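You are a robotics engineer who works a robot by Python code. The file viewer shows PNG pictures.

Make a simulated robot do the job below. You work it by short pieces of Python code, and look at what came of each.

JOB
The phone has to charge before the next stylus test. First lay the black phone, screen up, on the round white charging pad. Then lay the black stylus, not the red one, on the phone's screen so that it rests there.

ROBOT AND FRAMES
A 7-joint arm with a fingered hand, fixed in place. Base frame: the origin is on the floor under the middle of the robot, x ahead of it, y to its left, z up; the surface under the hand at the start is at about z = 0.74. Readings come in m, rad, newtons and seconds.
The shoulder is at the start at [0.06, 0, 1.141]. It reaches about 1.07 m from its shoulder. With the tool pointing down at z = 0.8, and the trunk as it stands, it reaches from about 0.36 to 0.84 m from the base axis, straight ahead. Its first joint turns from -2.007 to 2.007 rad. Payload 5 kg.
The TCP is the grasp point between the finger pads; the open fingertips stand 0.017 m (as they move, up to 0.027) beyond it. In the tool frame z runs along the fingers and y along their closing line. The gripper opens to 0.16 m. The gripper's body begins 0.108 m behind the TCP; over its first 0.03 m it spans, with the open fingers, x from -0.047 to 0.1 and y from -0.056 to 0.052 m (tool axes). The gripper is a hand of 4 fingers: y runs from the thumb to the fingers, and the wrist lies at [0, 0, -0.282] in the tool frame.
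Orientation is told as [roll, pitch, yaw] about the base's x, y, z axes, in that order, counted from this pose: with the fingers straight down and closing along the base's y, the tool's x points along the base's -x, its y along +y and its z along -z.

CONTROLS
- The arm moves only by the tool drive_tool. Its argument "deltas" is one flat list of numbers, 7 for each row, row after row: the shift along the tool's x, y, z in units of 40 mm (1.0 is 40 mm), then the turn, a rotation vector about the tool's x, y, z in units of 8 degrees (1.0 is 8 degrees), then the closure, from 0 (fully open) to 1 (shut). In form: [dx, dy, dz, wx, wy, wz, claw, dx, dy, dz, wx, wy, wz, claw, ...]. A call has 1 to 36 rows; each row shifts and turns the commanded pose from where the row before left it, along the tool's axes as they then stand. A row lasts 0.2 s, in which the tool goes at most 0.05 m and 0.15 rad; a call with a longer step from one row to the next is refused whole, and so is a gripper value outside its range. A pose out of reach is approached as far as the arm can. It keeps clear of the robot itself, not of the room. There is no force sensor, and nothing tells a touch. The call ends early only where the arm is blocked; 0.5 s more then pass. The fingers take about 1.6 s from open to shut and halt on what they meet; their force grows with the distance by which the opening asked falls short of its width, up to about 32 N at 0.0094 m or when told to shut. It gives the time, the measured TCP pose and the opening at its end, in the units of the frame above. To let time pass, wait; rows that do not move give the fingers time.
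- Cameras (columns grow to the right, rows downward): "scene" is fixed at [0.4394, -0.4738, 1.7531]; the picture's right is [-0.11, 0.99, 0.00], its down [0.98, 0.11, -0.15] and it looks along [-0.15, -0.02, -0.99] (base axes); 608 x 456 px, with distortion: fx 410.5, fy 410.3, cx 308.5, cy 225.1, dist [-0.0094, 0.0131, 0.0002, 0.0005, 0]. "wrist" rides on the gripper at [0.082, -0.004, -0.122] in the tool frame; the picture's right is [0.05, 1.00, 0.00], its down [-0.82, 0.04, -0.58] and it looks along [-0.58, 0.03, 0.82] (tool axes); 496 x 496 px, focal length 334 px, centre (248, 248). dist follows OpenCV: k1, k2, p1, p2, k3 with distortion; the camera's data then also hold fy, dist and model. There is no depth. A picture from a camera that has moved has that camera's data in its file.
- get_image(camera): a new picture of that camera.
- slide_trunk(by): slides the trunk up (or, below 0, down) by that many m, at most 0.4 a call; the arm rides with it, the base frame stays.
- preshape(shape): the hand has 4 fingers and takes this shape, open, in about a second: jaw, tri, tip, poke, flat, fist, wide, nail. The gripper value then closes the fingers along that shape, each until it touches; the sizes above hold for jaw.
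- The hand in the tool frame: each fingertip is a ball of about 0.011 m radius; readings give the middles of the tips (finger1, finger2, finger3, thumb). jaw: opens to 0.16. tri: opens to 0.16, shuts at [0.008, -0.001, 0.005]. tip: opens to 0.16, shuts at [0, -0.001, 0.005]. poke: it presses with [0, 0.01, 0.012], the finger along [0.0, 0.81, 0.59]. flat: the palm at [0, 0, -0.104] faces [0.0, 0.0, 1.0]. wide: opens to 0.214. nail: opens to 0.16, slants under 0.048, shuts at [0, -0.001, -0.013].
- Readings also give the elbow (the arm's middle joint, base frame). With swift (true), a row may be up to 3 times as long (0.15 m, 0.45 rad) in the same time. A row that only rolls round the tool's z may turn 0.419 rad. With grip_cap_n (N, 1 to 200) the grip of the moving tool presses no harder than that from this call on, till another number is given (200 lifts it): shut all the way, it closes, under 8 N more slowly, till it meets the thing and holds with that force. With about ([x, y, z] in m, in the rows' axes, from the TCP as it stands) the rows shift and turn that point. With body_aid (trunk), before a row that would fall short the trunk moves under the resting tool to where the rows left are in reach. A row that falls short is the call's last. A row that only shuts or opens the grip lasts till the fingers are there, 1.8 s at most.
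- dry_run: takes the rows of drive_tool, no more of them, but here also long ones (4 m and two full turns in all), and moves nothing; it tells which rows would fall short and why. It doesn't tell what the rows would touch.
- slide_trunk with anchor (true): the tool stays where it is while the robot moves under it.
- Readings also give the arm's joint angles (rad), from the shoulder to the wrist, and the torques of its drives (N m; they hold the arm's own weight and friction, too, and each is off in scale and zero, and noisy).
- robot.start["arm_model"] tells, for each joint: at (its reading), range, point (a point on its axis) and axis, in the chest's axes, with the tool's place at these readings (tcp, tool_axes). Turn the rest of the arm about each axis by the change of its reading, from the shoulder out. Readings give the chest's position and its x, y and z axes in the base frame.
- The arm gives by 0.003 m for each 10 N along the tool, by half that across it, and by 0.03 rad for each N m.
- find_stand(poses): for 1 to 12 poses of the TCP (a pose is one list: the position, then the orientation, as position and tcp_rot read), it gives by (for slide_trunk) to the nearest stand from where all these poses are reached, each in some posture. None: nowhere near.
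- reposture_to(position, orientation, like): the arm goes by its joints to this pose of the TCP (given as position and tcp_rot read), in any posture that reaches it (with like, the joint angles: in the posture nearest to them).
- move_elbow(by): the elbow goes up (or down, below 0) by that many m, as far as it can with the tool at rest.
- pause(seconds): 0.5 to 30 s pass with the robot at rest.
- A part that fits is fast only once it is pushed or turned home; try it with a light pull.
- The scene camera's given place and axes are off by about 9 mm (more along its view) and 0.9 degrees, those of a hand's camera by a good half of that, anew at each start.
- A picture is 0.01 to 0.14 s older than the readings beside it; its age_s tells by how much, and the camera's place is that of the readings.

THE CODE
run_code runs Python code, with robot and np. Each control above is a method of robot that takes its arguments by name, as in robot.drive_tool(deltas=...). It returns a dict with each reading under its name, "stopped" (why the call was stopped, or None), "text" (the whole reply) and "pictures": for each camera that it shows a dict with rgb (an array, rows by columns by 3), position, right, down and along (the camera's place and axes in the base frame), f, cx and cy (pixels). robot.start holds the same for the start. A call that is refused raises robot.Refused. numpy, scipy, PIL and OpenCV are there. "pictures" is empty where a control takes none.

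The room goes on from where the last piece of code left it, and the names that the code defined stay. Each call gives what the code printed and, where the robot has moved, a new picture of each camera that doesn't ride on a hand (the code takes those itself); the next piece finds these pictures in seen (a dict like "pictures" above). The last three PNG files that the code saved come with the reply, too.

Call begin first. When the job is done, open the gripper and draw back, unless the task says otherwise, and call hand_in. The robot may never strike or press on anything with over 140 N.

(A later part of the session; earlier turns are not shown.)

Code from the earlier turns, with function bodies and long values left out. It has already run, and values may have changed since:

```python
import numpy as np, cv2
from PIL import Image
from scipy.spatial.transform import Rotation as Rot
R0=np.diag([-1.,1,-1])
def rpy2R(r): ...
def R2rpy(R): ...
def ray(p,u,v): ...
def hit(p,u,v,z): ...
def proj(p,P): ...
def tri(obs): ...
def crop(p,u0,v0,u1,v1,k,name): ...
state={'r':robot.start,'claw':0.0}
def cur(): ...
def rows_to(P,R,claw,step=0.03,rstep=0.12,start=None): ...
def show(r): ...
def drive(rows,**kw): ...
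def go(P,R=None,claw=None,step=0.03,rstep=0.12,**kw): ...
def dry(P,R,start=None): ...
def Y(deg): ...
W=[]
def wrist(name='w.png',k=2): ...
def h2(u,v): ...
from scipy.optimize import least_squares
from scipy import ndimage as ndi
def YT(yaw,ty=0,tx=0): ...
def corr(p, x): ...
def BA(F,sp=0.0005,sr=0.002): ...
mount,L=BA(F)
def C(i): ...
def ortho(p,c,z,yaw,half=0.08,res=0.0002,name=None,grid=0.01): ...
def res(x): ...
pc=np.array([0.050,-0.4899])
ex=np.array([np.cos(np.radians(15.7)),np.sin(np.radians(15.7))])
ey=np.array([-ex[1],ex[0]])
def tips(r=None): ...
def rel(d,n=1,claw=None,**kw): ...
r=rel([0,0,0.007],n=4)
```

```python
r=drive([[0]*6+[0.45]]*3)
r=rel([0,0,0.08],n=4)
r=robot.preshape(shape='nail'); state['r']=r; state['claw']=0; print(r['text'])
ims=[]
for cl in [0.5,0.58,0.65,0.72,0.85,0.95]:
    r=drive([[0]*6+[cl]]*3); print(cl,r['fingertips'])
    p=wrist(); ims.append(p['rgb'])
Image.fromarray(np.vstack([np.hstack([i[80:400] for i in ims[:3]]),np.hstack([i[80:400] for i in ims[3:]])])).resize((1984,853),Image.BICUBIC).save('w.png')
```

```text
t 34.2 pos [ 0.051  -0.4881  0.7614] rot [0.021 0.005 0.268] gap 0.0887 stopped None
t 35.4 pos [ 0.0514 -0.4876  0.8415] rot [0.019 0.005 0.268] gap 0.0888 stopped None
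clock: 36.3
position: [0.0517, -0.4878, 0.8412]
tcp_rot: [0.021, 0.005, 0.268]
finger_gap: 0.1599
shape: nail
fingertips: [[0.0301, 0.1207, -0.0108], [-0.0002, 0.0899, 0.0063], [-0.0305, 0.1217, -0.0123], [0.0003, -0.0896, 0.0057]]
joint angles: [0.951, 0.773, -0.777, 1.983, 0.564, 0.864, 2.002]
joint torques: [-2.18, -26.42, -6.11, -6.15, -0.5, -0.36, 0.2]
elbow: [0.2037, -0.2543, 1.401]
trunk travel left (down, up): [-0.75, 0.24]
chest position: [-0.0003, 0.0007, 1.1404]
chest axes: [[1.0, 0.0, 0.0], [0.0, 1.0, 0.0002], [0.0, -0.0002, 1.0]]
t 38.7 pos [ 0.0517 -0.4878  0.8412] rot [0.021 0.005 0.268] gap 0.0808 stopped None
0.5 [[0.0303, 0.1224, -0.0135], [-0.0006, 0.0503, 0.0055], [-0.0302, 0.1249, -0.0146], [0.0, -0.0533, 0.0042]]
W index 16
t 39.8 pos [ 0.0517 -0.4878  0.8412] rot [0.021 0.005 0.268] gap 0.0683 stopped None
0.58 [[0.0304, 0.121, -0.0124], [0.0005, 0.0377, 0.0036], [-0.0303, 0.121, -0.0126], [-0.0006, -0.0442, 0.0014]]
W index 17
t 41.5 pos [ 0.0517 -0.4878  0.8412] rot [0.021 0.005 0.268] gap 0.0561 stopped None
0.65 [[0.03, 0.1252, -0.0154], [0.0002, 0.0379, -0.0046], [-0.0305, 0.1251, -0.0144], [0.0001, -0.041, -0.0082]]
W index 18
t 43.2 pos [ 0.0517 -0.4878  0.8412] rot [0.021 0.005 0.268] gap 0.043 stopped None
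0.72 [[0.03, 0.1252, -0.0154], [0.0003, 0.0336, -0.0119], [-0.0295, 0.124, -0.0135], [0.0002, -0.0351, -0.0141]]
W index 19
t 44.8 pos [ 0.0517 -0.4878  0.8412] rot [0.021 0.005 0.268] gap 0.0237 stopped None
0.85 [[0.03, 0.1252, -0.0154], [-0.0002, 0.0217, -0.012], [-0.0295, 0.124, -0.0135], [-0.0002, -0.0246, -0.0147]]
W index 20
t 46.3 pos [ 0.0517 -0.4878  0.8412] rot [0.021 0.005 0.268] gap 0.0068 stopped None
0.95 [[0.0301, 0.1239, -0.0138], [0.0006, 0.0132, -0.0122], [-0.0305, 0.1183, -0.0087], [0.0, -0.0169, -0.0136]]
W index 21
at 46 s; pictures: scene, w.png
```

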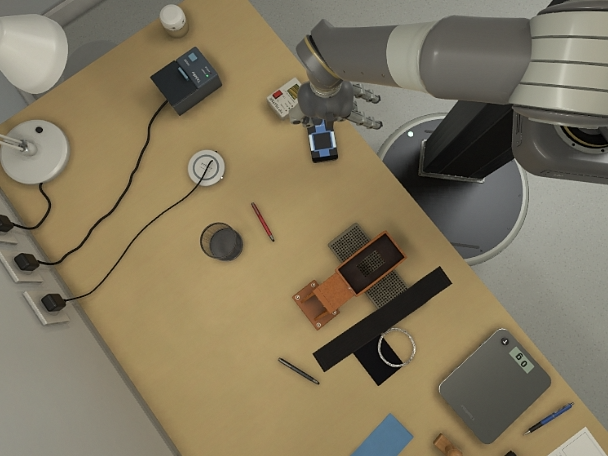

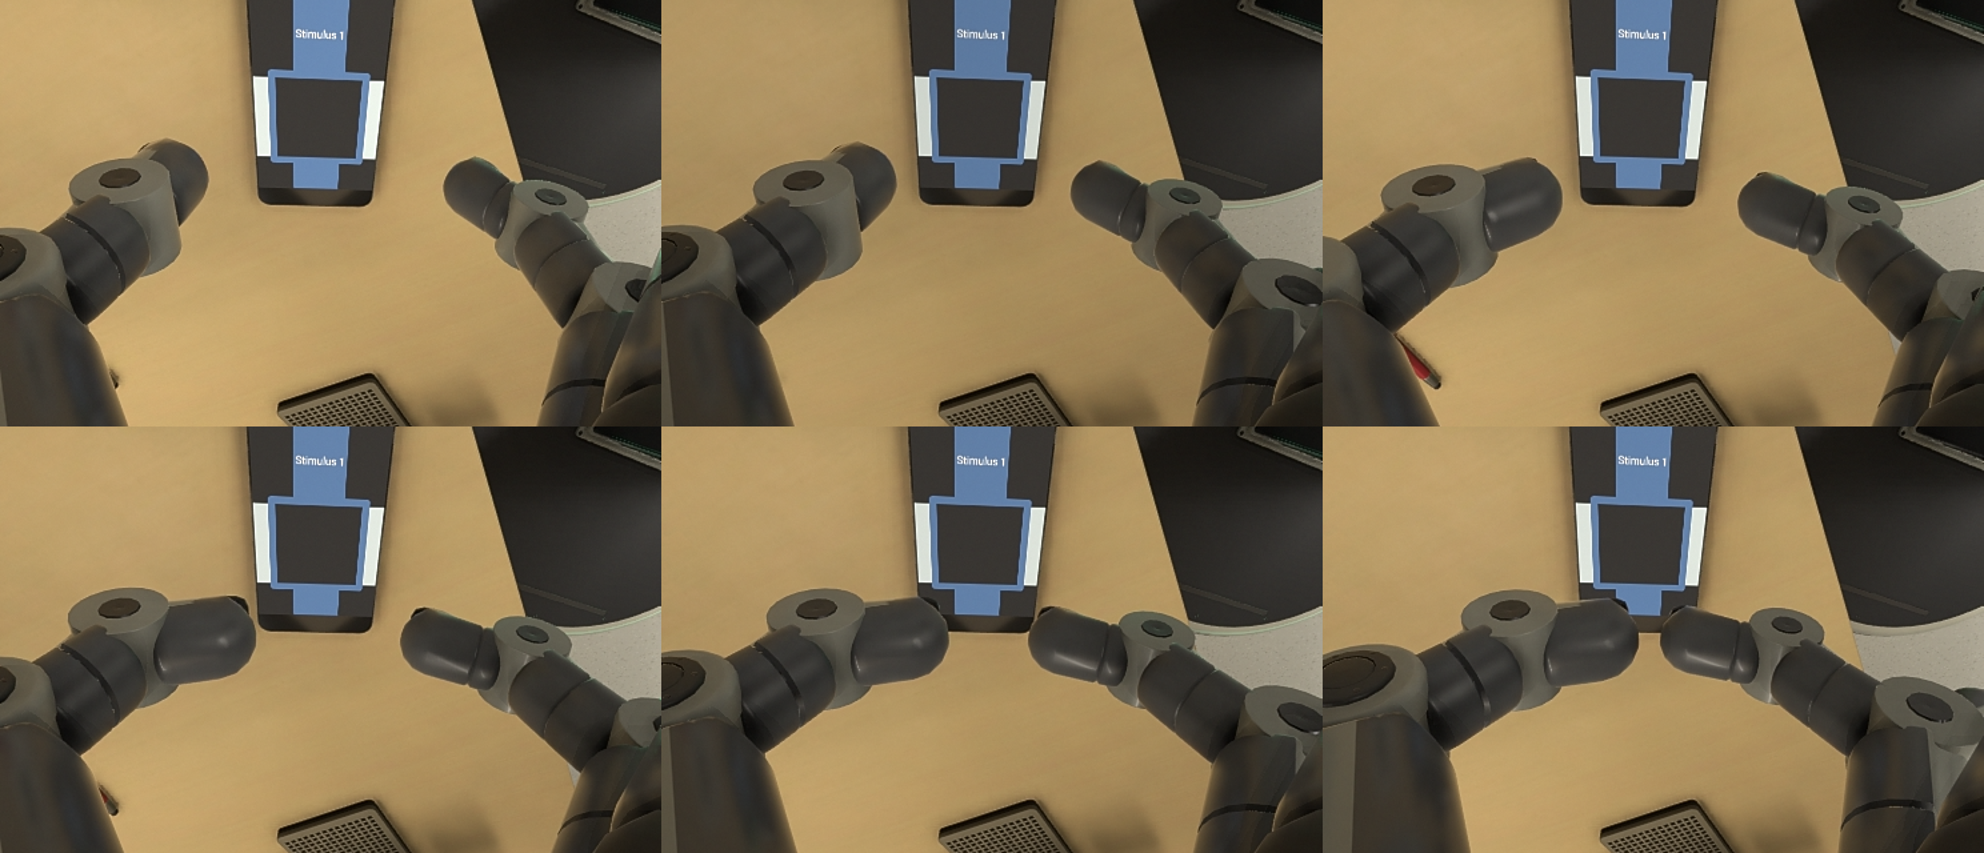

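```python
r=robot.preshape(shape='jaw'); state['r']=r; state['claw']=0
r=drive([[0]*6+[0.5]]*3)
p=wrist()
def Rz(d): return Rot.from_euler('z',d,degrees=True).as_matrix()
# template from W11 ; phone frame: x toward bottom, y right, z up, origin at centre of screen surface
T0p=np.array([*(pc-0.0003*ex+0.0012*ey),0.749]);T0R=Rz(15.6)
gx,gy=np.meshgrid(np.arange(-0.056,0.058,0.0006),np.arange(-0.0275,0.0276,0.0006),indexing='ij')
G=np.stack([gx.ravel(),gy.ravel(),0*gx.ravel()],1)
def projN(p,P):
    q=P-p['position'];zz=q@p['along']
    return p['cx']+p['f']*(q@p['right'])/zz,p['cy']+p.get('fy',p['f'])*(q@p['down'])/zz
def samp(img,p,P):
    u,v=projN(p,P);return ndi.map_coordinates(img,[v,u],order=1,mode='nearest')
def blue(p,s): return ndi.gaussian_filter(p['rgb'][...,2].astype(float),s)
def phone_pose(p,P0,R0_,flat=False):
    P,R=np.array(P0,float),R0_
    for s_ in [8,4,2,1]:
        k=np.linalg.norm(C(11)['position']-T0p)/np.linalg.norm(p['position']-P)
        t=samp(blue(W[11],s_/k if k<1 else s_),C(11),T0p+G@T0R.T); img=blue(p,s_ if k<1 else s_*k)
        def res(x):
            if flat or s_>2: x=x*np.array([1,1,0,0,0,1,1,1])
            return samp(img,p,P+x[:3]+G@(R@Rot.from_rotvec(x[3:6]).as_matrix()).T)*(1+x[6])+x[7]*100-t
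        o=least_squares(res,np.zeros(8),x_scale=[.001]*3+[.01]*3+[.1,.1],loss='soft_l1',f_scale=8,diff_step=None)
        x=o.x*(np.array([1,1,0,0,0,1,1,1]) if (flat or s_>2) else 1)
        P=P+x[:3];R=R@Rot.from_rotvec(x[3:6]).as_matrix()
    return P,R,np.sqrt(np.mean(o.fun**2))
def rep(i,P0=None,R0_=None):
    P,R,e=phone_pose(C(i),T0p if P0 is None else P0,T0R if R0_ is None else R0_)
    tp,tR=W[i]['tcp']
    print(i,'phone',P,Rot.from_matrix(R).as_euler('xyz',degrees=True).round(1),'err',round(e,1),'| in tool',tR.T@(P-tp),Rot.from_matrix(R0@tR.T@R).as_euler('xyz',degrees=True).round(1))
    return P,R
for i in [7,10,11,12,13,14,15,len(W)-1]: P,R=rep(i)
# table edge
for i,uvs in {6:[(755,2),(560,885)],5:[(990,127),(188,720)],7:[(470,2),(800,612)]}.items():
    e=[hit(C(i),*h2(*uv),0.740) for uv in uvs];print(e,np.degrees(np.arctan2(*(e[1]-e[0])[[1,0]])))
```

```text
t 49.8 pos [ 0.0517 -0.4878  0.8412] rot [0.021 0.005 0.268] gap 0.0807 stopped None
W index 22
7 phone [ 0.0489 -0.4908  0.75  ] [ 0.8  0.6 15.7] err 5.7 | in tool [-0.07    0.0052  0.1121] [ -1.1 -27.2   4.1]
10 phone [ 0.0496 -0.4891  0.7496] [-0.1 -0.4 15.6] err 3.7 | in tool [0.0021 0.0011 0.091 ] [-0.1 -0.6 -0.3]
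11 phone [ 0.0494 -0.4888  0.749 ] [ 0.   0.  15.6] err 0.0 | in tool [0.002  0.0003 0.019 ] [-1.   0.3 -0.3]
12 phone [ 0.0505 -0.4888  0.7501] [ 0.1 -0.1 15.7] err 2.6 | in tool [-0.     -0.0022  0.0068] [-0.7 -0.4  0.4]
13 phone [ 0.0502 -0.4891  0.7499] [-0.  -0.2 15.7] err 2.0 | in tool [0.0008 0.0002 0.0086] [-0.5 -0.3  0.3]
14 phone [ 0.0517 -0.49    0.7504] [-0.  -0.2 16. ] err 2.5 | in tool [-0.0004 -0.0014  0.0082] [-0.6 -0.3  0.6]
15 phone [ 0.0506 -0.4882  0.7488] [ 0.  -0.1 16. ] err 2.2 | in tool [ 0.0011 -0.0002  0.0147] [-1.2 -0.3  0.7]
22 phone [ 0.0517 -0.4898  0.7495] [-0.1 -0.5 15.9] err 3.8 | in tool [ 0.0001 -0.0039  0.0917] [-1.3 -0.8  0.5]
[array([-0.0989, -0.5234,  0.74  ]), array([ 0.3195, -0.1026,  0.74  ])] 45.1637094362858
[array([-0.1486, -0.5718,  0.74  ]), array([ 0.2358, -0.1865,  0.74  ])] 45.0695714965681
[array([-0.1236, -0.5468,  0.74  ]), array([ 0.0828, -0.3396,  0.74  ])] 45.11505818811166
at 50 s; pictures: scene, w.png
```

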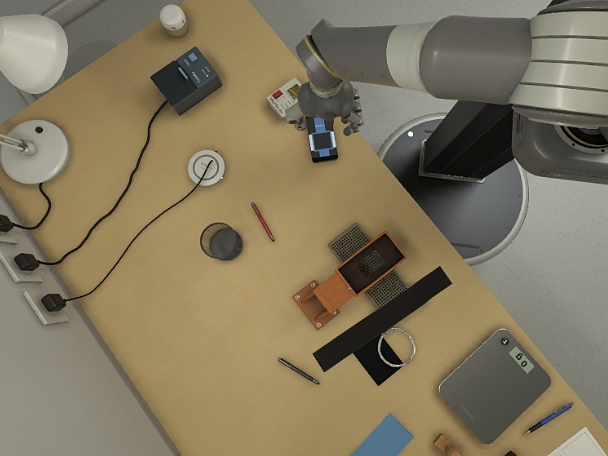

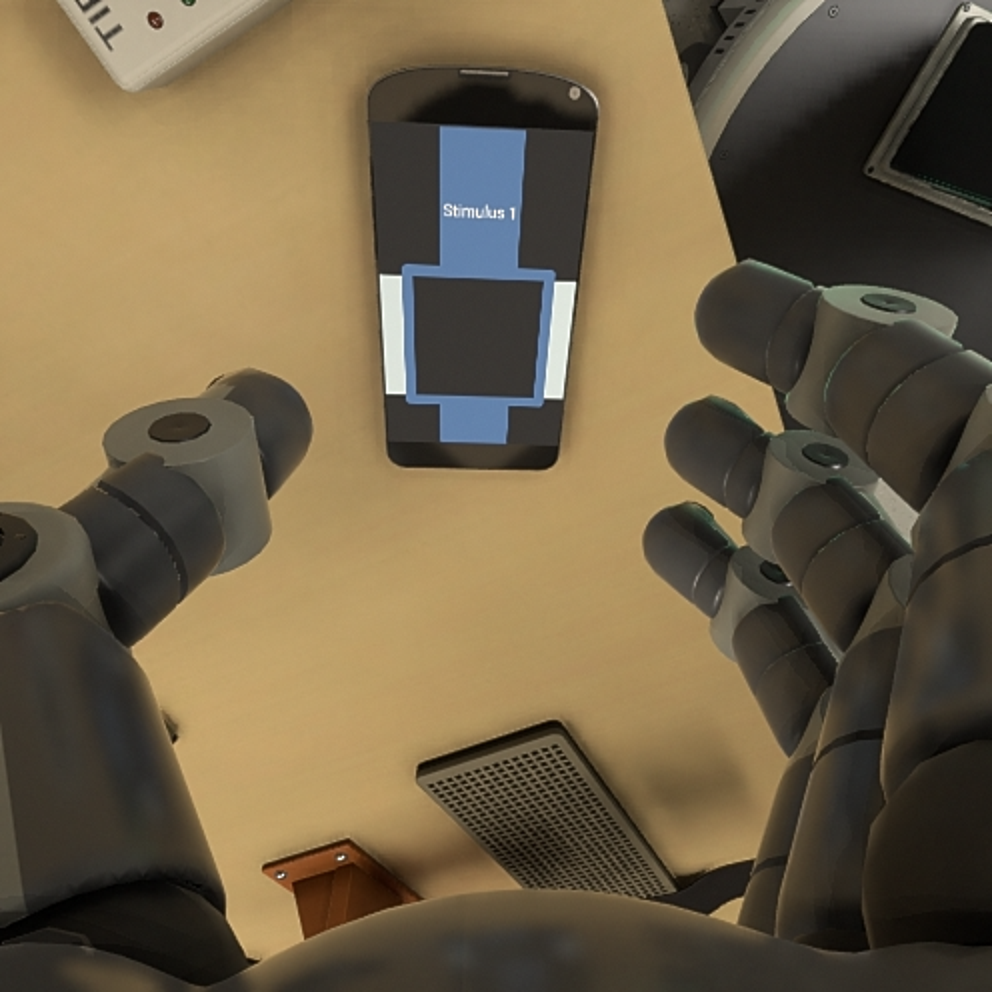

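```python
pc=np.array([0.0512,-0.4894]); yaw=15.9
Rg=YT(yaw,0,-0.3)
r=go([*(pc+0.0015*ey),0.775],Rg,step=0.02)
r=go([*(pc+0.0015*ey),0.765],Rg,claw=0.53,step=0.005)
wrist(); P,R=rep(-1); print(r['fingertips'],r['joint torques'])
```

```text
t 51.1 pos [ 0.0511 -0.4891  0.7756] rot [ 0.01  -0.001  0.28 ] gap 0.0807 stopped None
t 52.0 pos [ 0.0491 -0.4886  0.7652] rot [ 0.001 -0.001  0.282] gap 0.0751 stopped None
W index 23
-1 phone [ 0.0507 -0.4904  0.7502] [-0.1 -0.1 16. ] err 2.2 | in tool [-0.001  -0.0022  0.015 ] [-0.1 -0.1 -0.1]
[[0.029, 0.048, 0.0057], [-0.0004, 0.0483, 0.006], [-0.0305, 0.0475, 0.0063], [-0.0003, -0.0497, 0.0046]] [-1.35, -28.58, -5.48, -4.85, -0.38, -0.51, 0.21]
at 52 s; pictures: scene, w.png
```

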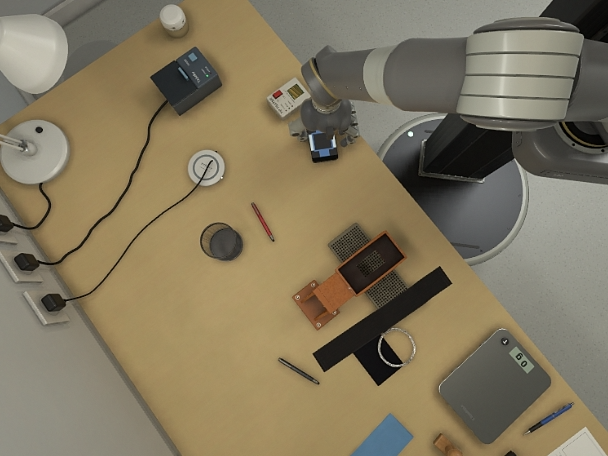

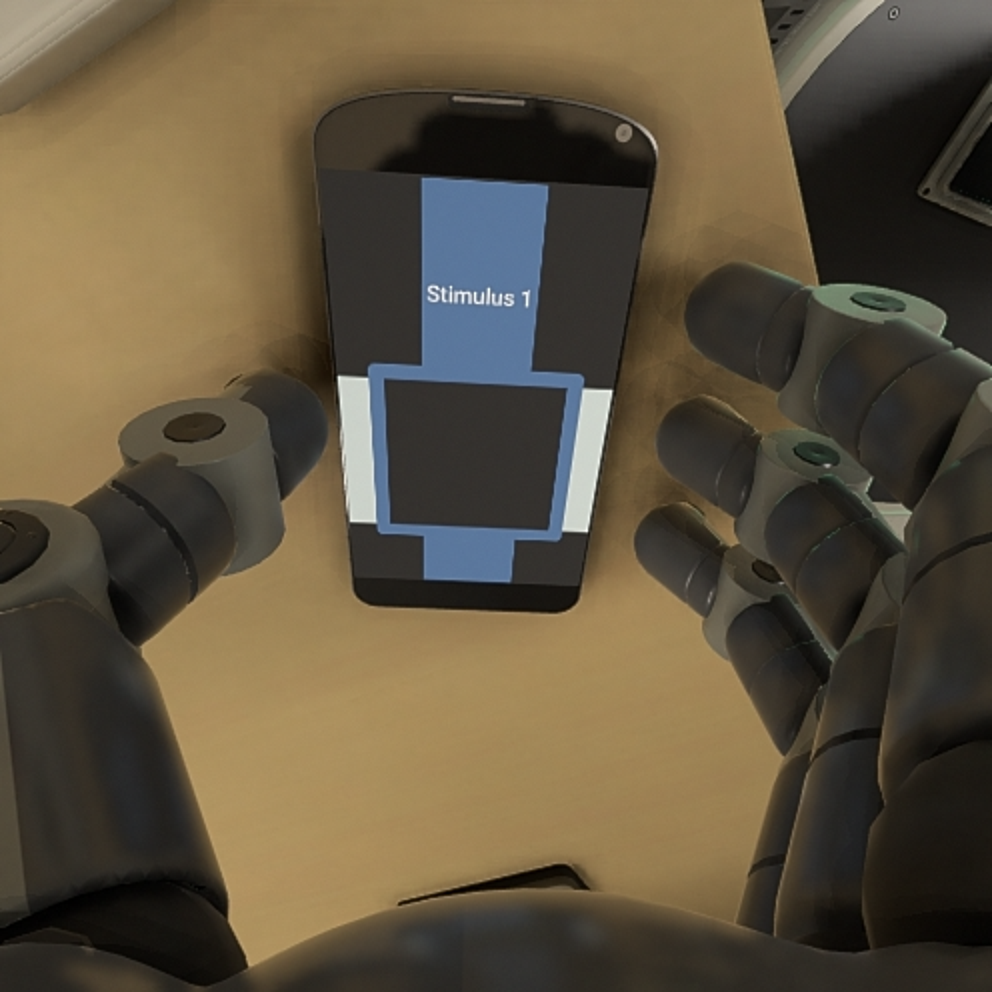

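```python
def chk():
    wrist(); P,R=rep(-1); r=state['r']; print('   ',r['fingertips'],r['joint torques']); return P,R
r=rel([*(0.001*ex-0.0015*ey),-0.008],n=3,claw=0.55); chk()
r=rel([0,0,-0.004],n=2); chk()
r=drive([[0]*6+[1.0]]*4,grip_cap_n=6); chk()
```

```text
t 52.8 pos [ 0.0517 -0.4878  0.7598] rot [ 0.003 -0.001  0.282] gap 0.072 stopped None
W index 24
-1 phone [ 0.0508 -0.4899  0.7487] [ 0.1 -0.1 16.1] err 2.0 | in tool [ 0.0015 -0.0018  0.0111] [-0.1 -0.  -0.1]
    [[0.0303, 0.0468, 0.0061], [0.0001, 0.0461, 0.0062], [-0.0305, 0.0471, 0.0064], [-0.0005, -0.0478, 0.0044]] [-2.77, -27.49, -5.04, -4.64, -0.25, -0.28, 0.28]
t 53.7 pos [ 0.0519 -0.4882  0.7593] rot [0.007 0.001 0.283] gap 0.0723 stopped None
W index 25
-1 phone [ 0.051  -0.4898  0.7507] [ 0.1 -0.1 16. ] err 1.9 | in tool [ 0.0013 -0.0014  0.0086] [-0.3 -0.2 -0.2]
    [[0.0303, 0.0468, 0.0061], [0.0001, 0.0461, 0.0062], [-0.0305, 0.0471, 0.0064], [-0.0005, -0.0478, 0.0044]] [-2.82, -23.84, -3.23, -3.22, 0.13, -0.61, 0.13]
t 55.0 pos [ 0.0509 -0.487   0.7577] rot [ 0.005 -0.001  0.282] gap 0.0632 stopped None
W index 26
-1 phone [ 0.0506 -0.4889  0.7493] [-0.2 -0.2 15.9] err 2.2 | in tool [ 0.0008 -0.0018  0.0084] [-0.5 -0.1 -0.2]
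    [[0.0303, 0.0384, 0.006], [-0.0004, 0.0392, 0.0062], [-0.0302, 0.0385, 0.0063], [-0.0003, -0.0467, 0.0042]] [-2.05, -23.29, -3.91, -4.09, 0.01, -0.8, 0.32]
at 55 s; pictures: scene, w.png
```

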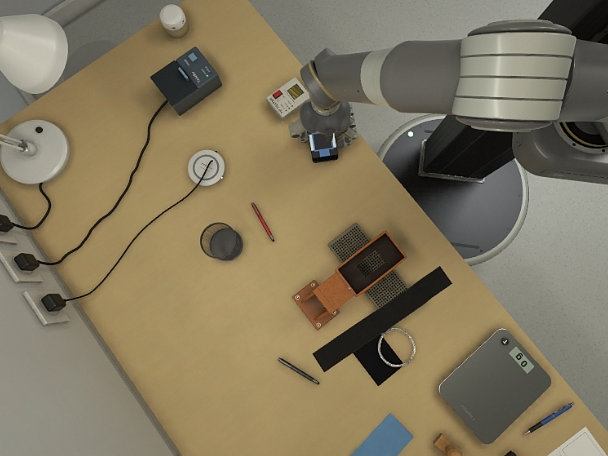

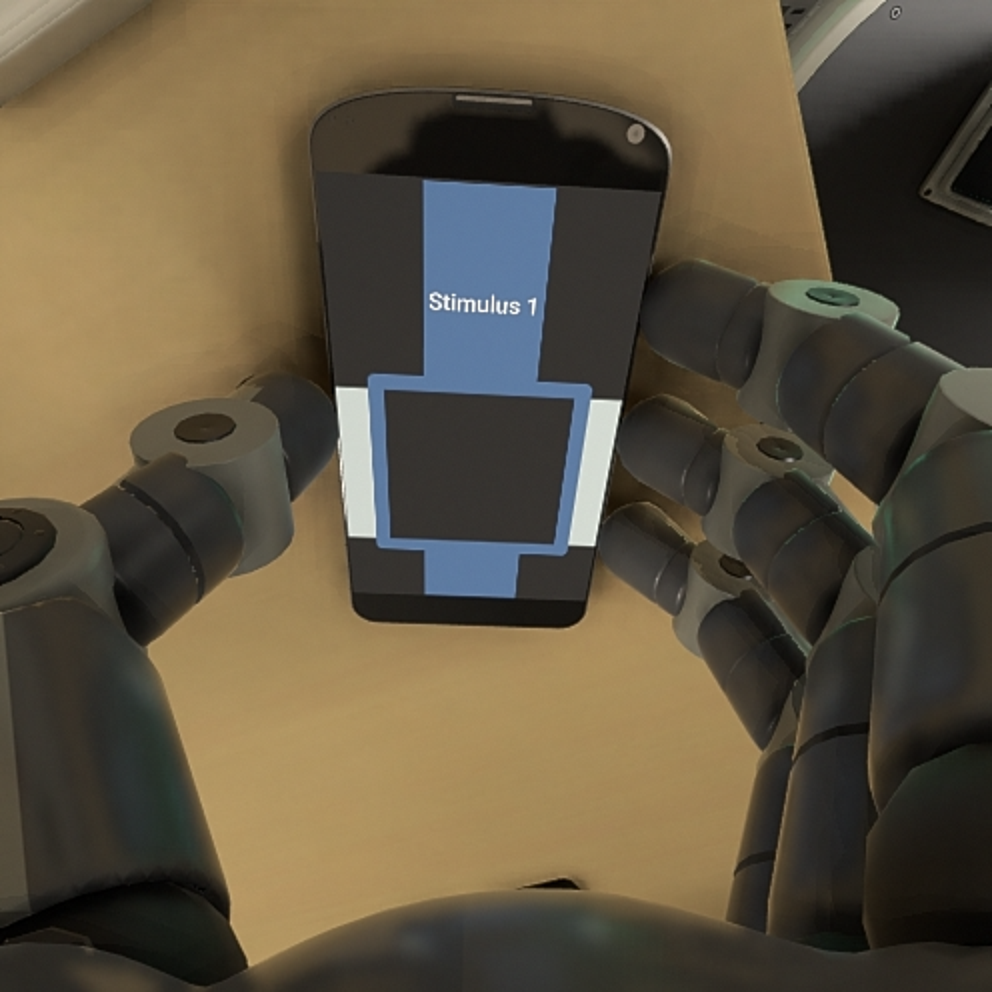

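```python
tp,tR=W[0]['tcp'];Rc=np.array([W[0]['right'],W[0]['down'],W[0]['along']]).T
camR=Rot.from_matrix(tR.T@Rc).as_matrix();camP=tR.T@(W[0]['position']-tp);print(camP,camR)
def tcp_of(p):
    Rc=Rot.from_matrix(np.array([p['right'],p['down'],p['along']]).T).as_matrix();R=Rc@camR.T;return p['position']-R@camP,R
def rep(i,P0=None,R0_=None):
    P,R,e=phone_pose(C(i),T0p if P0 is None else P0,T0R if R0_ is None else R0_)
    tp,tR=tcp_of(W[i])
    print(i,'phone',P,Rot.from_matrix(R).as_euler('xyz',degrees=True).round(1),'err',round(e,1),'| in tool',tR.T@(P-tp),Rot.from_matrix(R0@tR.T@R).as_euler('xyz',degrees=True).round(1))
    return P,R
for i in [12,13,14,15,24,25,26]: rep(i)
for k in range(3):
    r=rel([0,0,0.003],n=2); chk()
```

```text
[ 0.0817 -0.0034 -0.1237] [[ 0.0514 -0.8152 -0.5769]
 [ 0.9987  0.041   0.031 ]
 [-0.0016 -0.5778  0.8162]]
12 phone [ 0.0505 -0.4888  0.7501] [ 0.1 -0.1 15.7] err 2.6 | in tool [ 0.0014 -0.0027  0.0071] [-0.8 -0.4  0.3]
13 phone [ 0.0502 -0.4891  0.7499] [-0.  -0.2 15.7] err 2.0 | in tool [0.0014 0.0004 0.0074] [-0.6 -0.3  0.3]
14 phone [ 0.0517 -0.49    0.7504] [-0.  -0.2 16. ] err 2.5 | in tool [ 0.0012 -0.0022  0.0074] [-0.7 -0.3  0.5]
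15 phone [ 0.0506 -0.4882  0.7488] [ 0.  -0.1 16. ] err 2.2 | in tool [ 0.0011 -0.0016  0.0113] [-1.1 -0.4  0.6]
24 phone [ 0.0508 -0.4899  0.7487] [ 0.1 -0.1 16.1] err 2.0 | in tool [ 0.0007 -0.0018  0.0077] [-0.  -0.1 -0.2]
25 phone [ 0.051  -0.4898  0.7507] [ 0.1 -0.1 16. ] err 1.9 | in tool [ 0.0008 -0.0013  0.0071] [-0.3 -0.  -0.2]
26 phone [ 0.0506 -0.4889  0.7493] [-0.2 -0.2 15.9] err 2.2 | in tool [ 0.0009 -0.0019  0.0072] [-0.3 -0.2 -0.2]
t 55.8 pos [ 0.0506 -0.4888  0.758 ] rot [ 0.005 -0.001  0.282] gap 0.0613 stopped None
W index 27
-1 phone [ 0.0509 -0.4896  0.7492] [-0.1 -0.1 15.9] err 2.1 | in tool [ 0.0009 -0.0018  0.0074] [-0.2 -0.1 -0.2]
    [[0.0302, 0.038, 0.0054], [0.0, 0.0388, 0.0062], [-0.0292, 0.0379, 0.0058], [0.0001, -0.0456, 0.0042]] [-1.63, -26.32, -5.25, -3.95, -0.24, -0.68, 0.24]
t 56.5 pos [ 0.051  -0.4884  0.7577] rot [0.001 0.    0.282] gap 0.061 stopped None
W index 28
-1 phone [ 0.0521 -0.4905  0.7501] [-0.1 -0.1 15.9] err 2.4 | in tool [ 0.001  -0.0022  0.0079] [-0.1 -0.1 -0.2]
    [[0.0302, 0.038, 0.0054], [0.0, 0.0388, 0.0062], [-0.0292, 0.0379, 0.0058], [0.0001, -0.0456, 0.0042]] [-1.04, -28.96, -5.51, -4.64, -0.37, -0.53, 0.23]
t 57.4 pos [ 0.0512 -0.4885  0.7629] rot [-0.001  0.     0.282] gap 0.0559 stopped None
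W index 29
-1 phone [ 0.0511 -0.49    0.7499] [-0.1 -0.1 16. ] err 2.5 | in tool [ 0.001 -0.002  0.012] [ 0.  -0.1 -0.2]
    [[0.0295, 0.0352, 0.0061], [0.0001, 0.035, 0.0052], [-0.0294, 0.0348, 0.0044], [-0.0013, -0.042, 0.0042]] [-2.04, -28.03, -6.07, -4.51, -0.51, -0.37, 0.28]
at 57 s; pictures: scene, w.png
```

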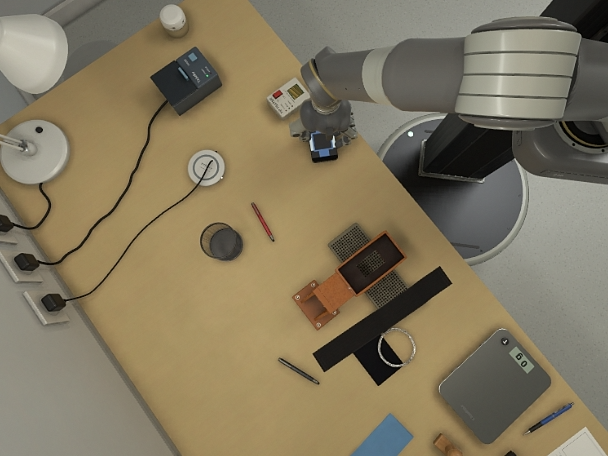

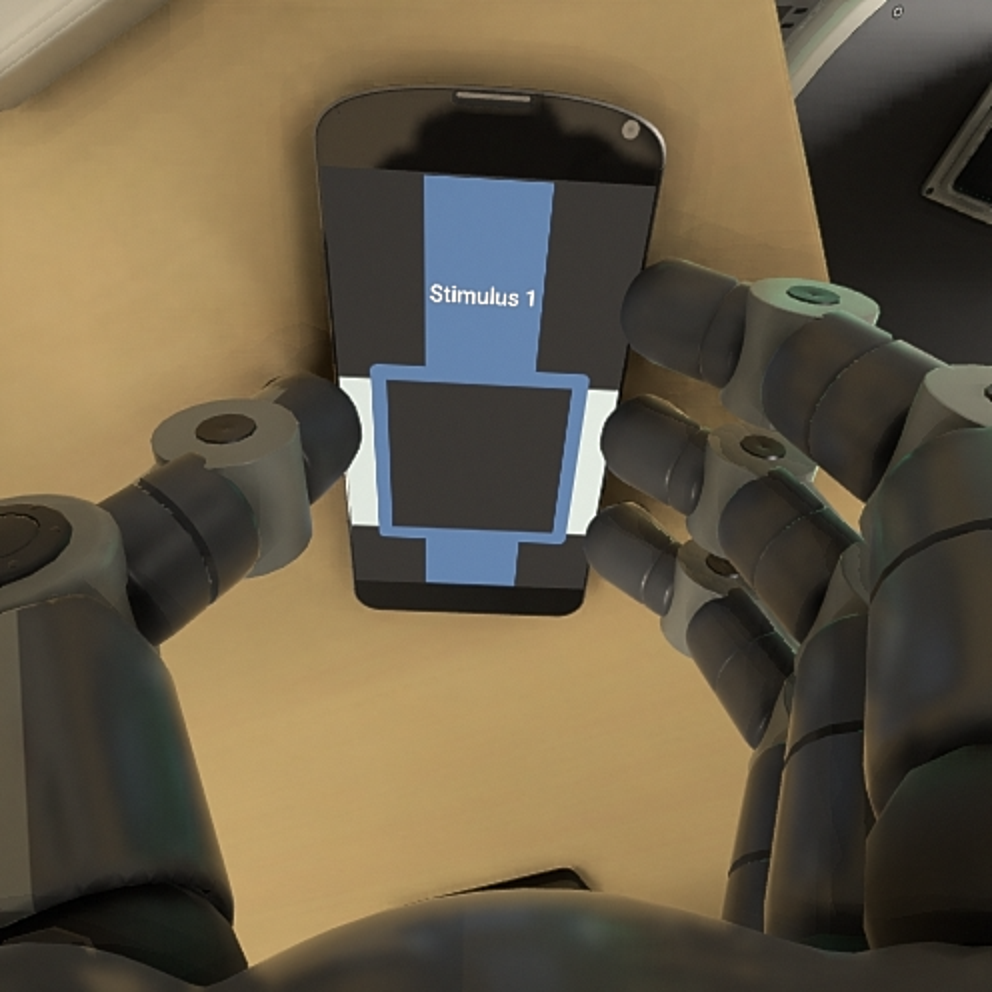

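```python
r=drive([[0]*6+[0.45]]*3)
r=rel([0,0,0.07],n=4)
r=robot.preshape(shape='tri'); state['r']=r; state['claw']=0; print(r['fingertips'])
for cl in [0.4,0.5,0.58]:
    r=drive([[0]*6+[cl]]*3,grip_cap_n=20); print(cl,r['fingertips'])
p=wrist()
```

```text
t 58.7 pos [ 0.0505 -0.4879  0.7625] rot [0.001 0.    0.282] gap 0.0882 stopped None
t 60.0 pos [ 0.0508 -0.4873  0.8326] rot [-0.001  0.     0.282] gap 0.0884 stopped None
[[0.0293, 0.0888, 0.0077], [0.0007, 0.0888, 0.0068], [-0.0299, 0.1144, -0.0064], [0.0001, -0.0885, 0.0058]]
t 63.1 pos [ 0.0508 -0.4874  0.8325] rot [0.001 0.    0.282] gap 0.0945 stopped None
0.4 [[0.0291, 0.0578, 0.0057], [-0.0004, 0.0588, 0.006], [-0.0295, 0.122, -0.0123], [0.0006, -0.0611, 0.0038]]
t 64.5 pos [ 0.0508 -0.4874  0.8325] rot [0.001 0.    0.282] gap 0.0782 stopped None
0.5 [[0.0298, 0.0499, 0.0056], [0.0, 0.0497, 0.0062], [-0.0299, 0.1182, -0.0084], [0.0005, -0.0519, 0.0046]]
t 65.7 pos [ 0.0508 -0.4874  0.8325] rot [0.001 0.    0.282] gap 0.0661 stopped None
0.58 [[0.0299, 0.0445, 0.0061], [0.0006, 0.0444, 0.0059], [-0.0299, 0.125, -0.0149], [-0.0003, -0.0463, 0.0042]]
W index 30
at 66 s; pictures: scene, w.png
```

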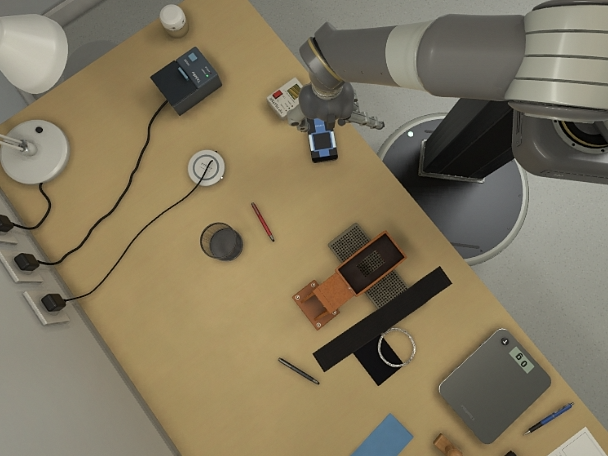

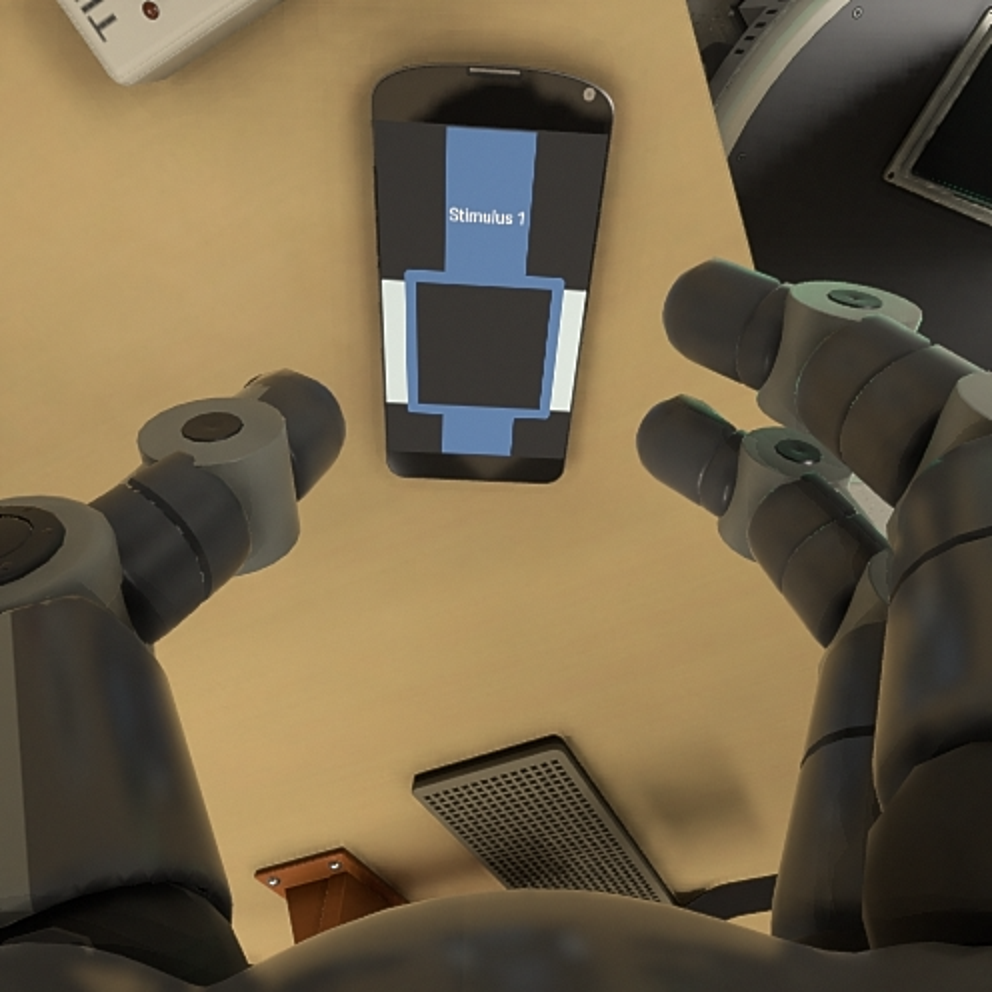

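```python
r=robot.preshape(shape='jaw'); state['r']=r; state['claw']=0
r=drive([[0]*6+[0.5]]*3)
E0=np.array([-0.1236,-0.5468]); et=np.array([np.cos(np.radians(45.1)),np.sin(np.radians(45.1))]); en=np.array([-et[1],et[0]])
def se(P): return ((np.array(P)[:2]-E0)@et,(np.array(P)[:2]-E0)@en)
print(se(pc))
Pmid=E0+0.195*et-0.083*en; Pend=E0+0.195*et-0.013*en; Pg=E0+0.195*et+0.014*en
print(Pmid,Pend,Pg)
def dryseq(seq):
    st=cur();rows=[]
    for P,R in seq:
        rows+=rows_to(P,R,0,0.1,0.4,st); st=(np.array(P,float),R)
    print(len(rows),robot.dry_run(deltas=[float(x) for row in rows for x in row])['text'])
dryseq([([*pc,0.757],Y(16)),([*Pmid,0.757],Y(16)),([*Pmid,0.757],Y(135)),([*Pend,0.757],Y(135)),([*Pend,0.84],Y(135)),([*Pg,0.84],Y(45)),([*Pg,0.84],Y(-45)),([*Pg,0.749],Y(-45)),([*Pg,0.78],Y(-45)),([0.08,-0.55,0.78],Y(-20)),([0.15,-0.77,0.78],Y(0))])
P,R=chk()
```

```text
t 69.2 pos [ 0.0508 -0.4874  0.8325] rot [0.001 0.    0.282] gap 0.0791 stopped None
(np.float64(0.16404505724002136), np.float64(-0.0833007754772914))
[ 0.0728 -0.4673] [ 0.0233 -0.4179] [ 0.0041 -0.3988]
25 every row is in reach
fingertips at the last pose, as now bent (base frame): [[0.12, -0.721, 0.772], [0.15, -0.721, 0.773], [0.18, -0.721, 0.773], [0.15, -0.823, 0.775]]
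W index 31
-1 phone [ 0.0509 -0.4905  0.7488] [ 0.2 -0.5 16. ] err 3.6 | in tool [ 0.0016 -0.0017  0.0813] [ 0.1 -0.5 -0.2]
    [[0.0298, 0.0506, 0.0068], [0.0002, 0.0496, 0.0058], [-0.0296, 0.0498, 0.006], [-0.0003, -0.0522, 0.0044]] [-1.72, -26.29, -6.21, -6.0, -0.47, -0.4, 0.21]
at 69 s; pictures: scene, w.png
```

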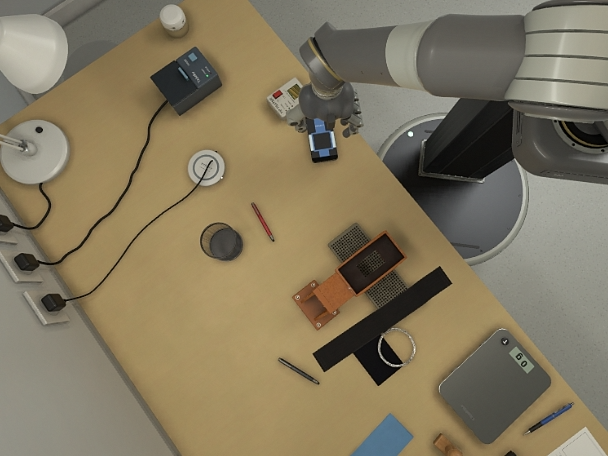

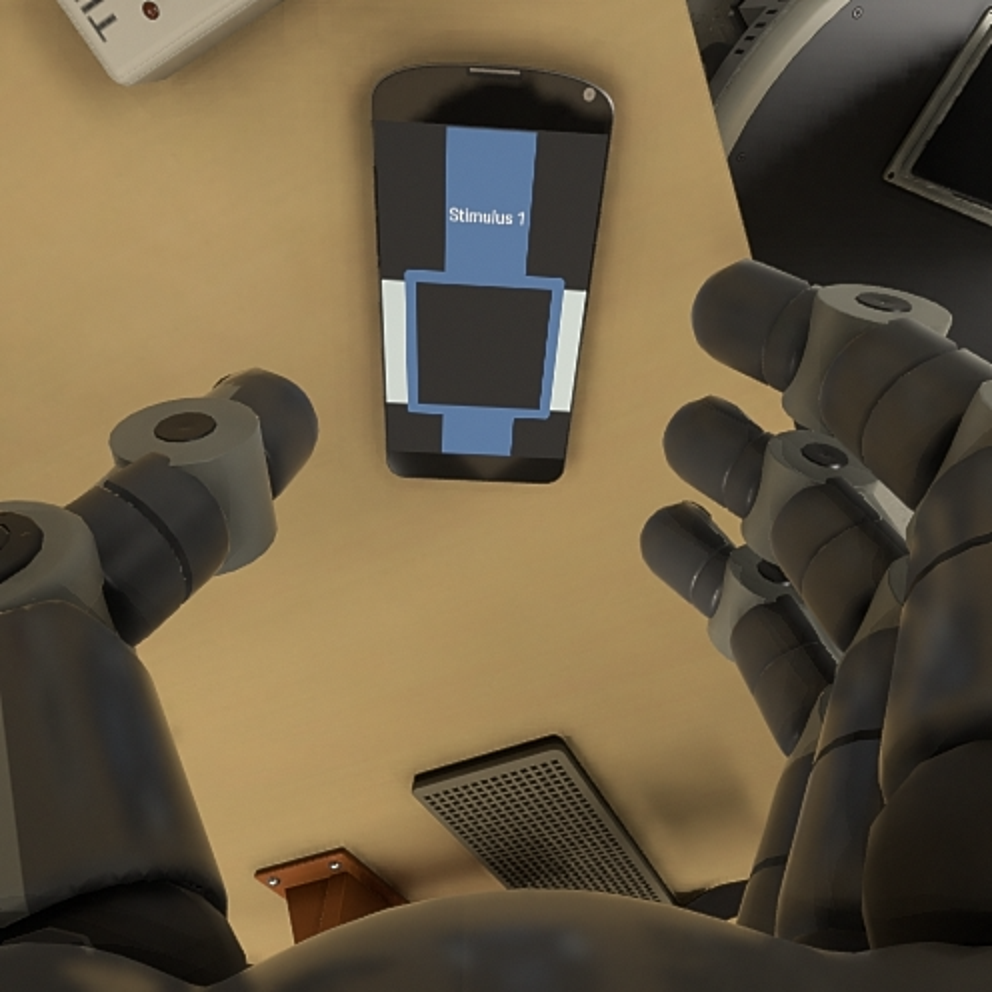

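```python
pc=np.array([0.051,-0.4900]); Rg=Y(16)
r=go([*(pc+0.001*ey),0.775],Rg,step=0.02)
r=go([*(pc+0.001*ey),0.7565],Rg,step=0.005)
r=drive([[0]*6+[1.0]]*4,grip_cap_n=5); P,R=chk()
r=rel([*(Pmid-pc),0],n=6); P,R=phone_pose(corr(wrist(),mount),[*Pmid,0.749],Rz(16))[:2]; rep(-1,P,R); print(r['joint torques'])
```

```text
t 70.3 pos [ 0.0503 -0.4891  0.7745] rot [0.005 0.001 0.274] gap 0.0792 stopped None
t 71.4 pos [ 0.0513 -0.4889  0.7591] rot [0.    0.002 0.284] gap 0.0794 stopped None
t 73.3 pos [ 0.0517 -0.4895  0.7587] rot [0.002 0.002 0.284] gap 0.0614 stopped None
W index 32
-1 phone [ 0.0507 -0.4905  0.7502] [-0.2 -0.1 16. ] err 2.3 | in tool [ 0.0015 -0.0011  0.0077] [-0.  -0.2 -0.3]
    [[0.0298, 0.0391, 0.0063], [-0.0008, 0.0387, 0.0058], [-0.0303, 0.0389, 0.0056], [-0.0002, -0.0452, 0.0041]] [-1.45, -26.92, -5.27, -4.72, -0.14, -0.6, 0.21]
t 74.9 pos [ 0.0724 -0.4692  0.7588] rot [-0.003  0.004  0.285] gap 0.0607 stopped None
W index 33
-1 phone [ 0.0712 -0.4706  0.7494] [-0.1 -0.1 15.9] err 2.8 | in tool [ 0.0017 -0.0019  0.0078] [ 0.2 -0.3 -0.4]
[-2.14, -25.34, -2.88, -2.33, -0.43, 0.35, 0.26]
at 75 s; pictures: scene, w.png
```

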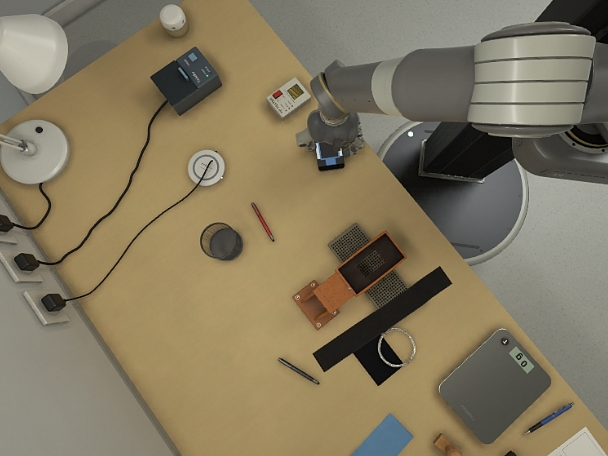

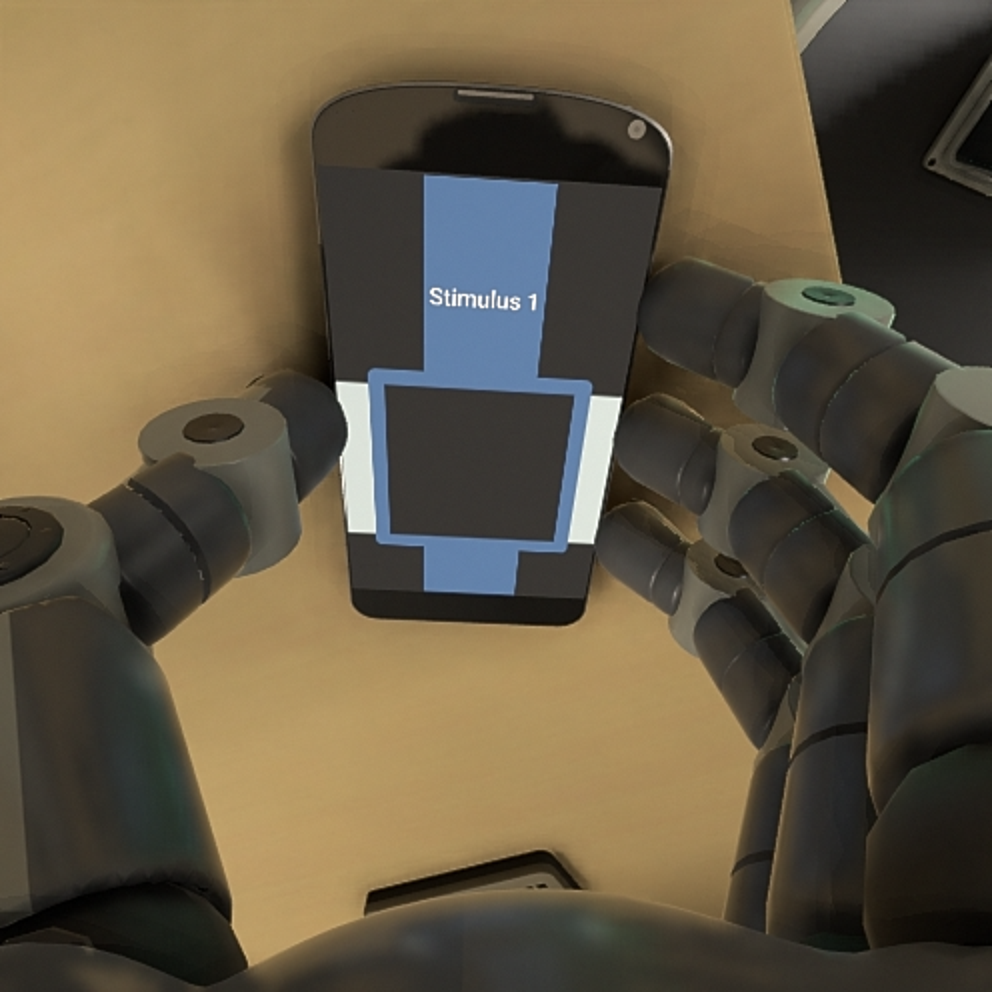

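```python
last={'P':P,'R':R,'tcp':tcp_of(W[-1])}
def chk(follow=True):
    wrist(); tp,tR=tcp_of(W[-1]); lp,lR=last['tcp']
    if follow: P0=tp+tR@lR.T@(last['P']-lp); R0_=tR@lR.T@last['R']
    else: P0,R0_=last['P'],last['R']
    P,R=rep(-1,P0,R0_); last.update(P=P,R=R,tcp=(tp,tR)); r=state['r']
    print('   ',r['fingertips'],r['joint torques'],'s,e',np.array(se(P))); return P,R
def turn(deg,n):
    p,R=cur(); ax=R.T@np.array([0,0,1.])
    return drive([[0,0,0]+list(ax*deg/n/8)+[state['claw']]]*n)
for k in range(3):
    turn(119/3,10); P,R=chk()
    if abs((tcp_of(W[-1])[1].T@(P-tcp_of(W[-1])[0]))[2])>0.011: break
```

```text
t 77.2 pos [ 0.0724 -0.4674  0.7587] rot [0.    0.005 0.969] gap 0.0607 stopped None
W index 34
-1 phone [ 0.0739 -0.4677  0.7505] [-0.  -0.1 54.1] err 2.8 | in tool [ 0.0016 -0.0018  0.0078] [ 0.1 -0.3 -1.4]
    [[0.0298, 0.0391, 0.0063], [-0.0003, 0.0381, 0.0066], [-0.03, 0.0382, 0.0059], [-0.0002, -0.0452, 0.0041]] [-1.22, -26.11, -3.53, -3.78, -0.8, -0.86, 0.1] s,e [ 0.1954 -0.084 ]
t 79.5 pos [ 0.0729 -0.4675  0.7588] rot [-0.004  0.003  1.656] gap 0.0603 stopped None
W index 35
-1 phone [ 0.0769 -0.4684  0.7493] [-0.1 -0.  93.1] err 3.0 | in tool [ 0.0018 -0.0017  0.0079] [ 0.2 -0.4 -1.8]
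    [[0.0298, 0.0391, 0.0063], [-0.0003, 0.0381, 0.0066], [-0.0304, 0.0366, 0.0061], [-0.0002, -0.0452, 0.0041]] [-0.99, -26.41, -1.96, -4.35, -0.68, -0.85, 0.02] s,e [ 0.1971 -0.0866]
t 81.7 pos [ 0.0727 -0.4679  0.7588] rot [0.003 0.006 2.348] gap 0.0603 stopped None
W index 36
-1 phone [ 0.0766 -0.4676  0.7497] [ -0.1   1.  132.6] err 29.2 | in tool [ 0.0021 -0.0017  0.0074] [-0.1  0.6 -2. ]
    [[0.0298, 0.0391, 0.0063], [-0.0003, 0.0381, 0.0066], [-0.0298, 0.0389, 0.006], [-0.0002, -0.0452, 0.0041]] [-1.79, -26.7, -0.34, -3.77, -0.58, -0.69, 0.12] s,e [ 0.1974 -0.0859]
at 82 s; pictures: scene, w.png
```

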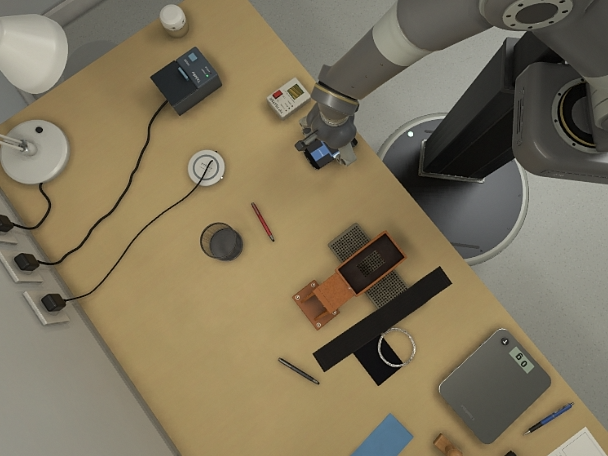

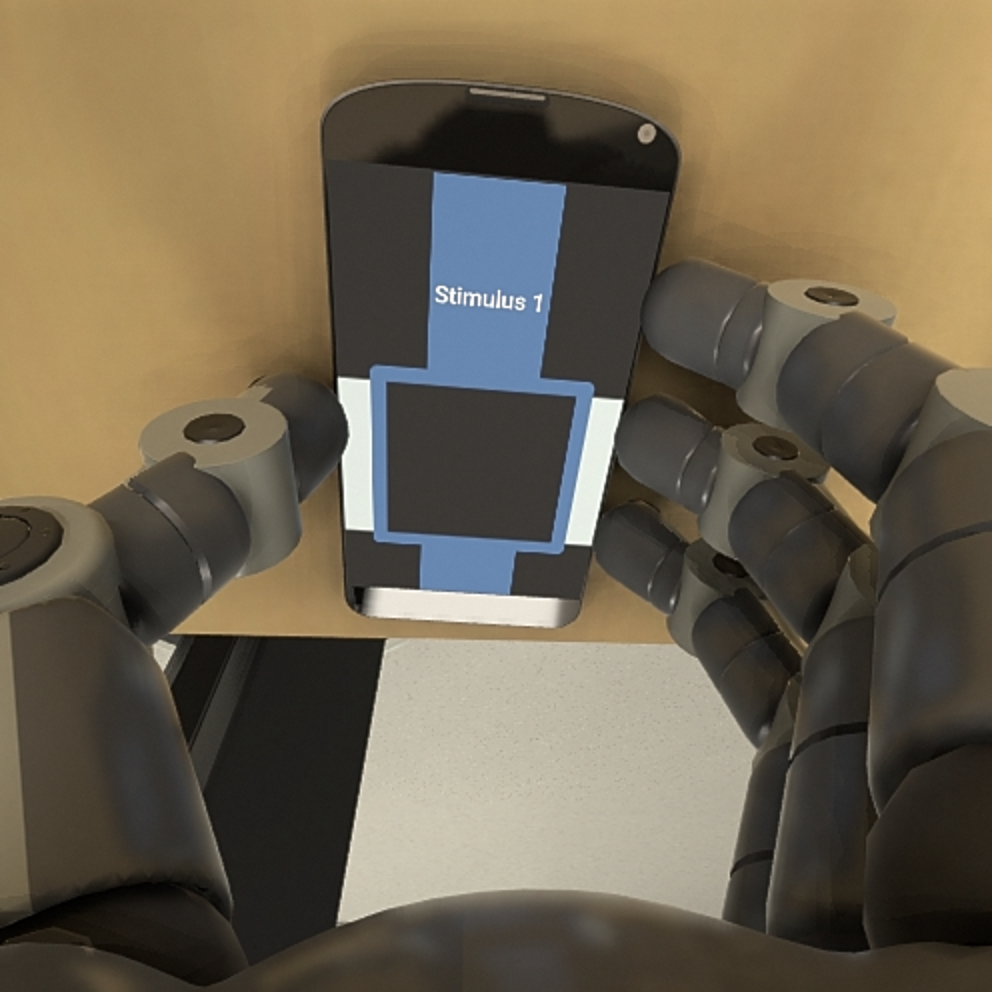

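```python
gx,gy=np.meshgrid(np.arange(-0.0545,0.052,0.0006),np.arange(-0.0275,0.0276,0.0006),indexing='ij')
G=np.stack([gx.ravel(),gy.ravel(),0*gx.ravel()],1)
for uv in [(175,635),(420,639),(675,645)]: print(se(hit(C(-1),*h2(*uv),0.7404)))
r=rel([*(0.060*en),0],n=12); P,R=chk()
ortho(C(-1),P,0.7404,135.1,name='a.png');
```

```text
(np.float64(0.2894473141277165), np.float64(-0.0011086554384906744))
(np.float64(0.2135310212739882), np.float64(-0.0024571346969346486))
(np.float64(0.1331786068886549), np.float64(-0.0030524297012375357))
t 84.4 pos [ 0.0312 -0.427   0.7581] rot [0.003 0.009 2.356] gap 0.0603 stopped None
W index 37
-1 phone [ 0.0366 -0.4255  0.7504] [ -0.    0.  133.5] err 2.1 | in tool [ 0.0022 -0.0016  0.0078] [-0.1 -0.6 -1.5]
    [[0.0298, 0.0391, 0.0063], [-0.0003, 0.0381, 0.0066], [-0.0298, 0.0389, 0.006], [-0.0002, -0.0452, 0.0041]] [-0.18, -24.34, -1.29, -2.03, -0.65, -0.23, 0.22] s,e [ 0.199  -0.0279]
at 84 s; pictures: scene, w.png, a.png
```

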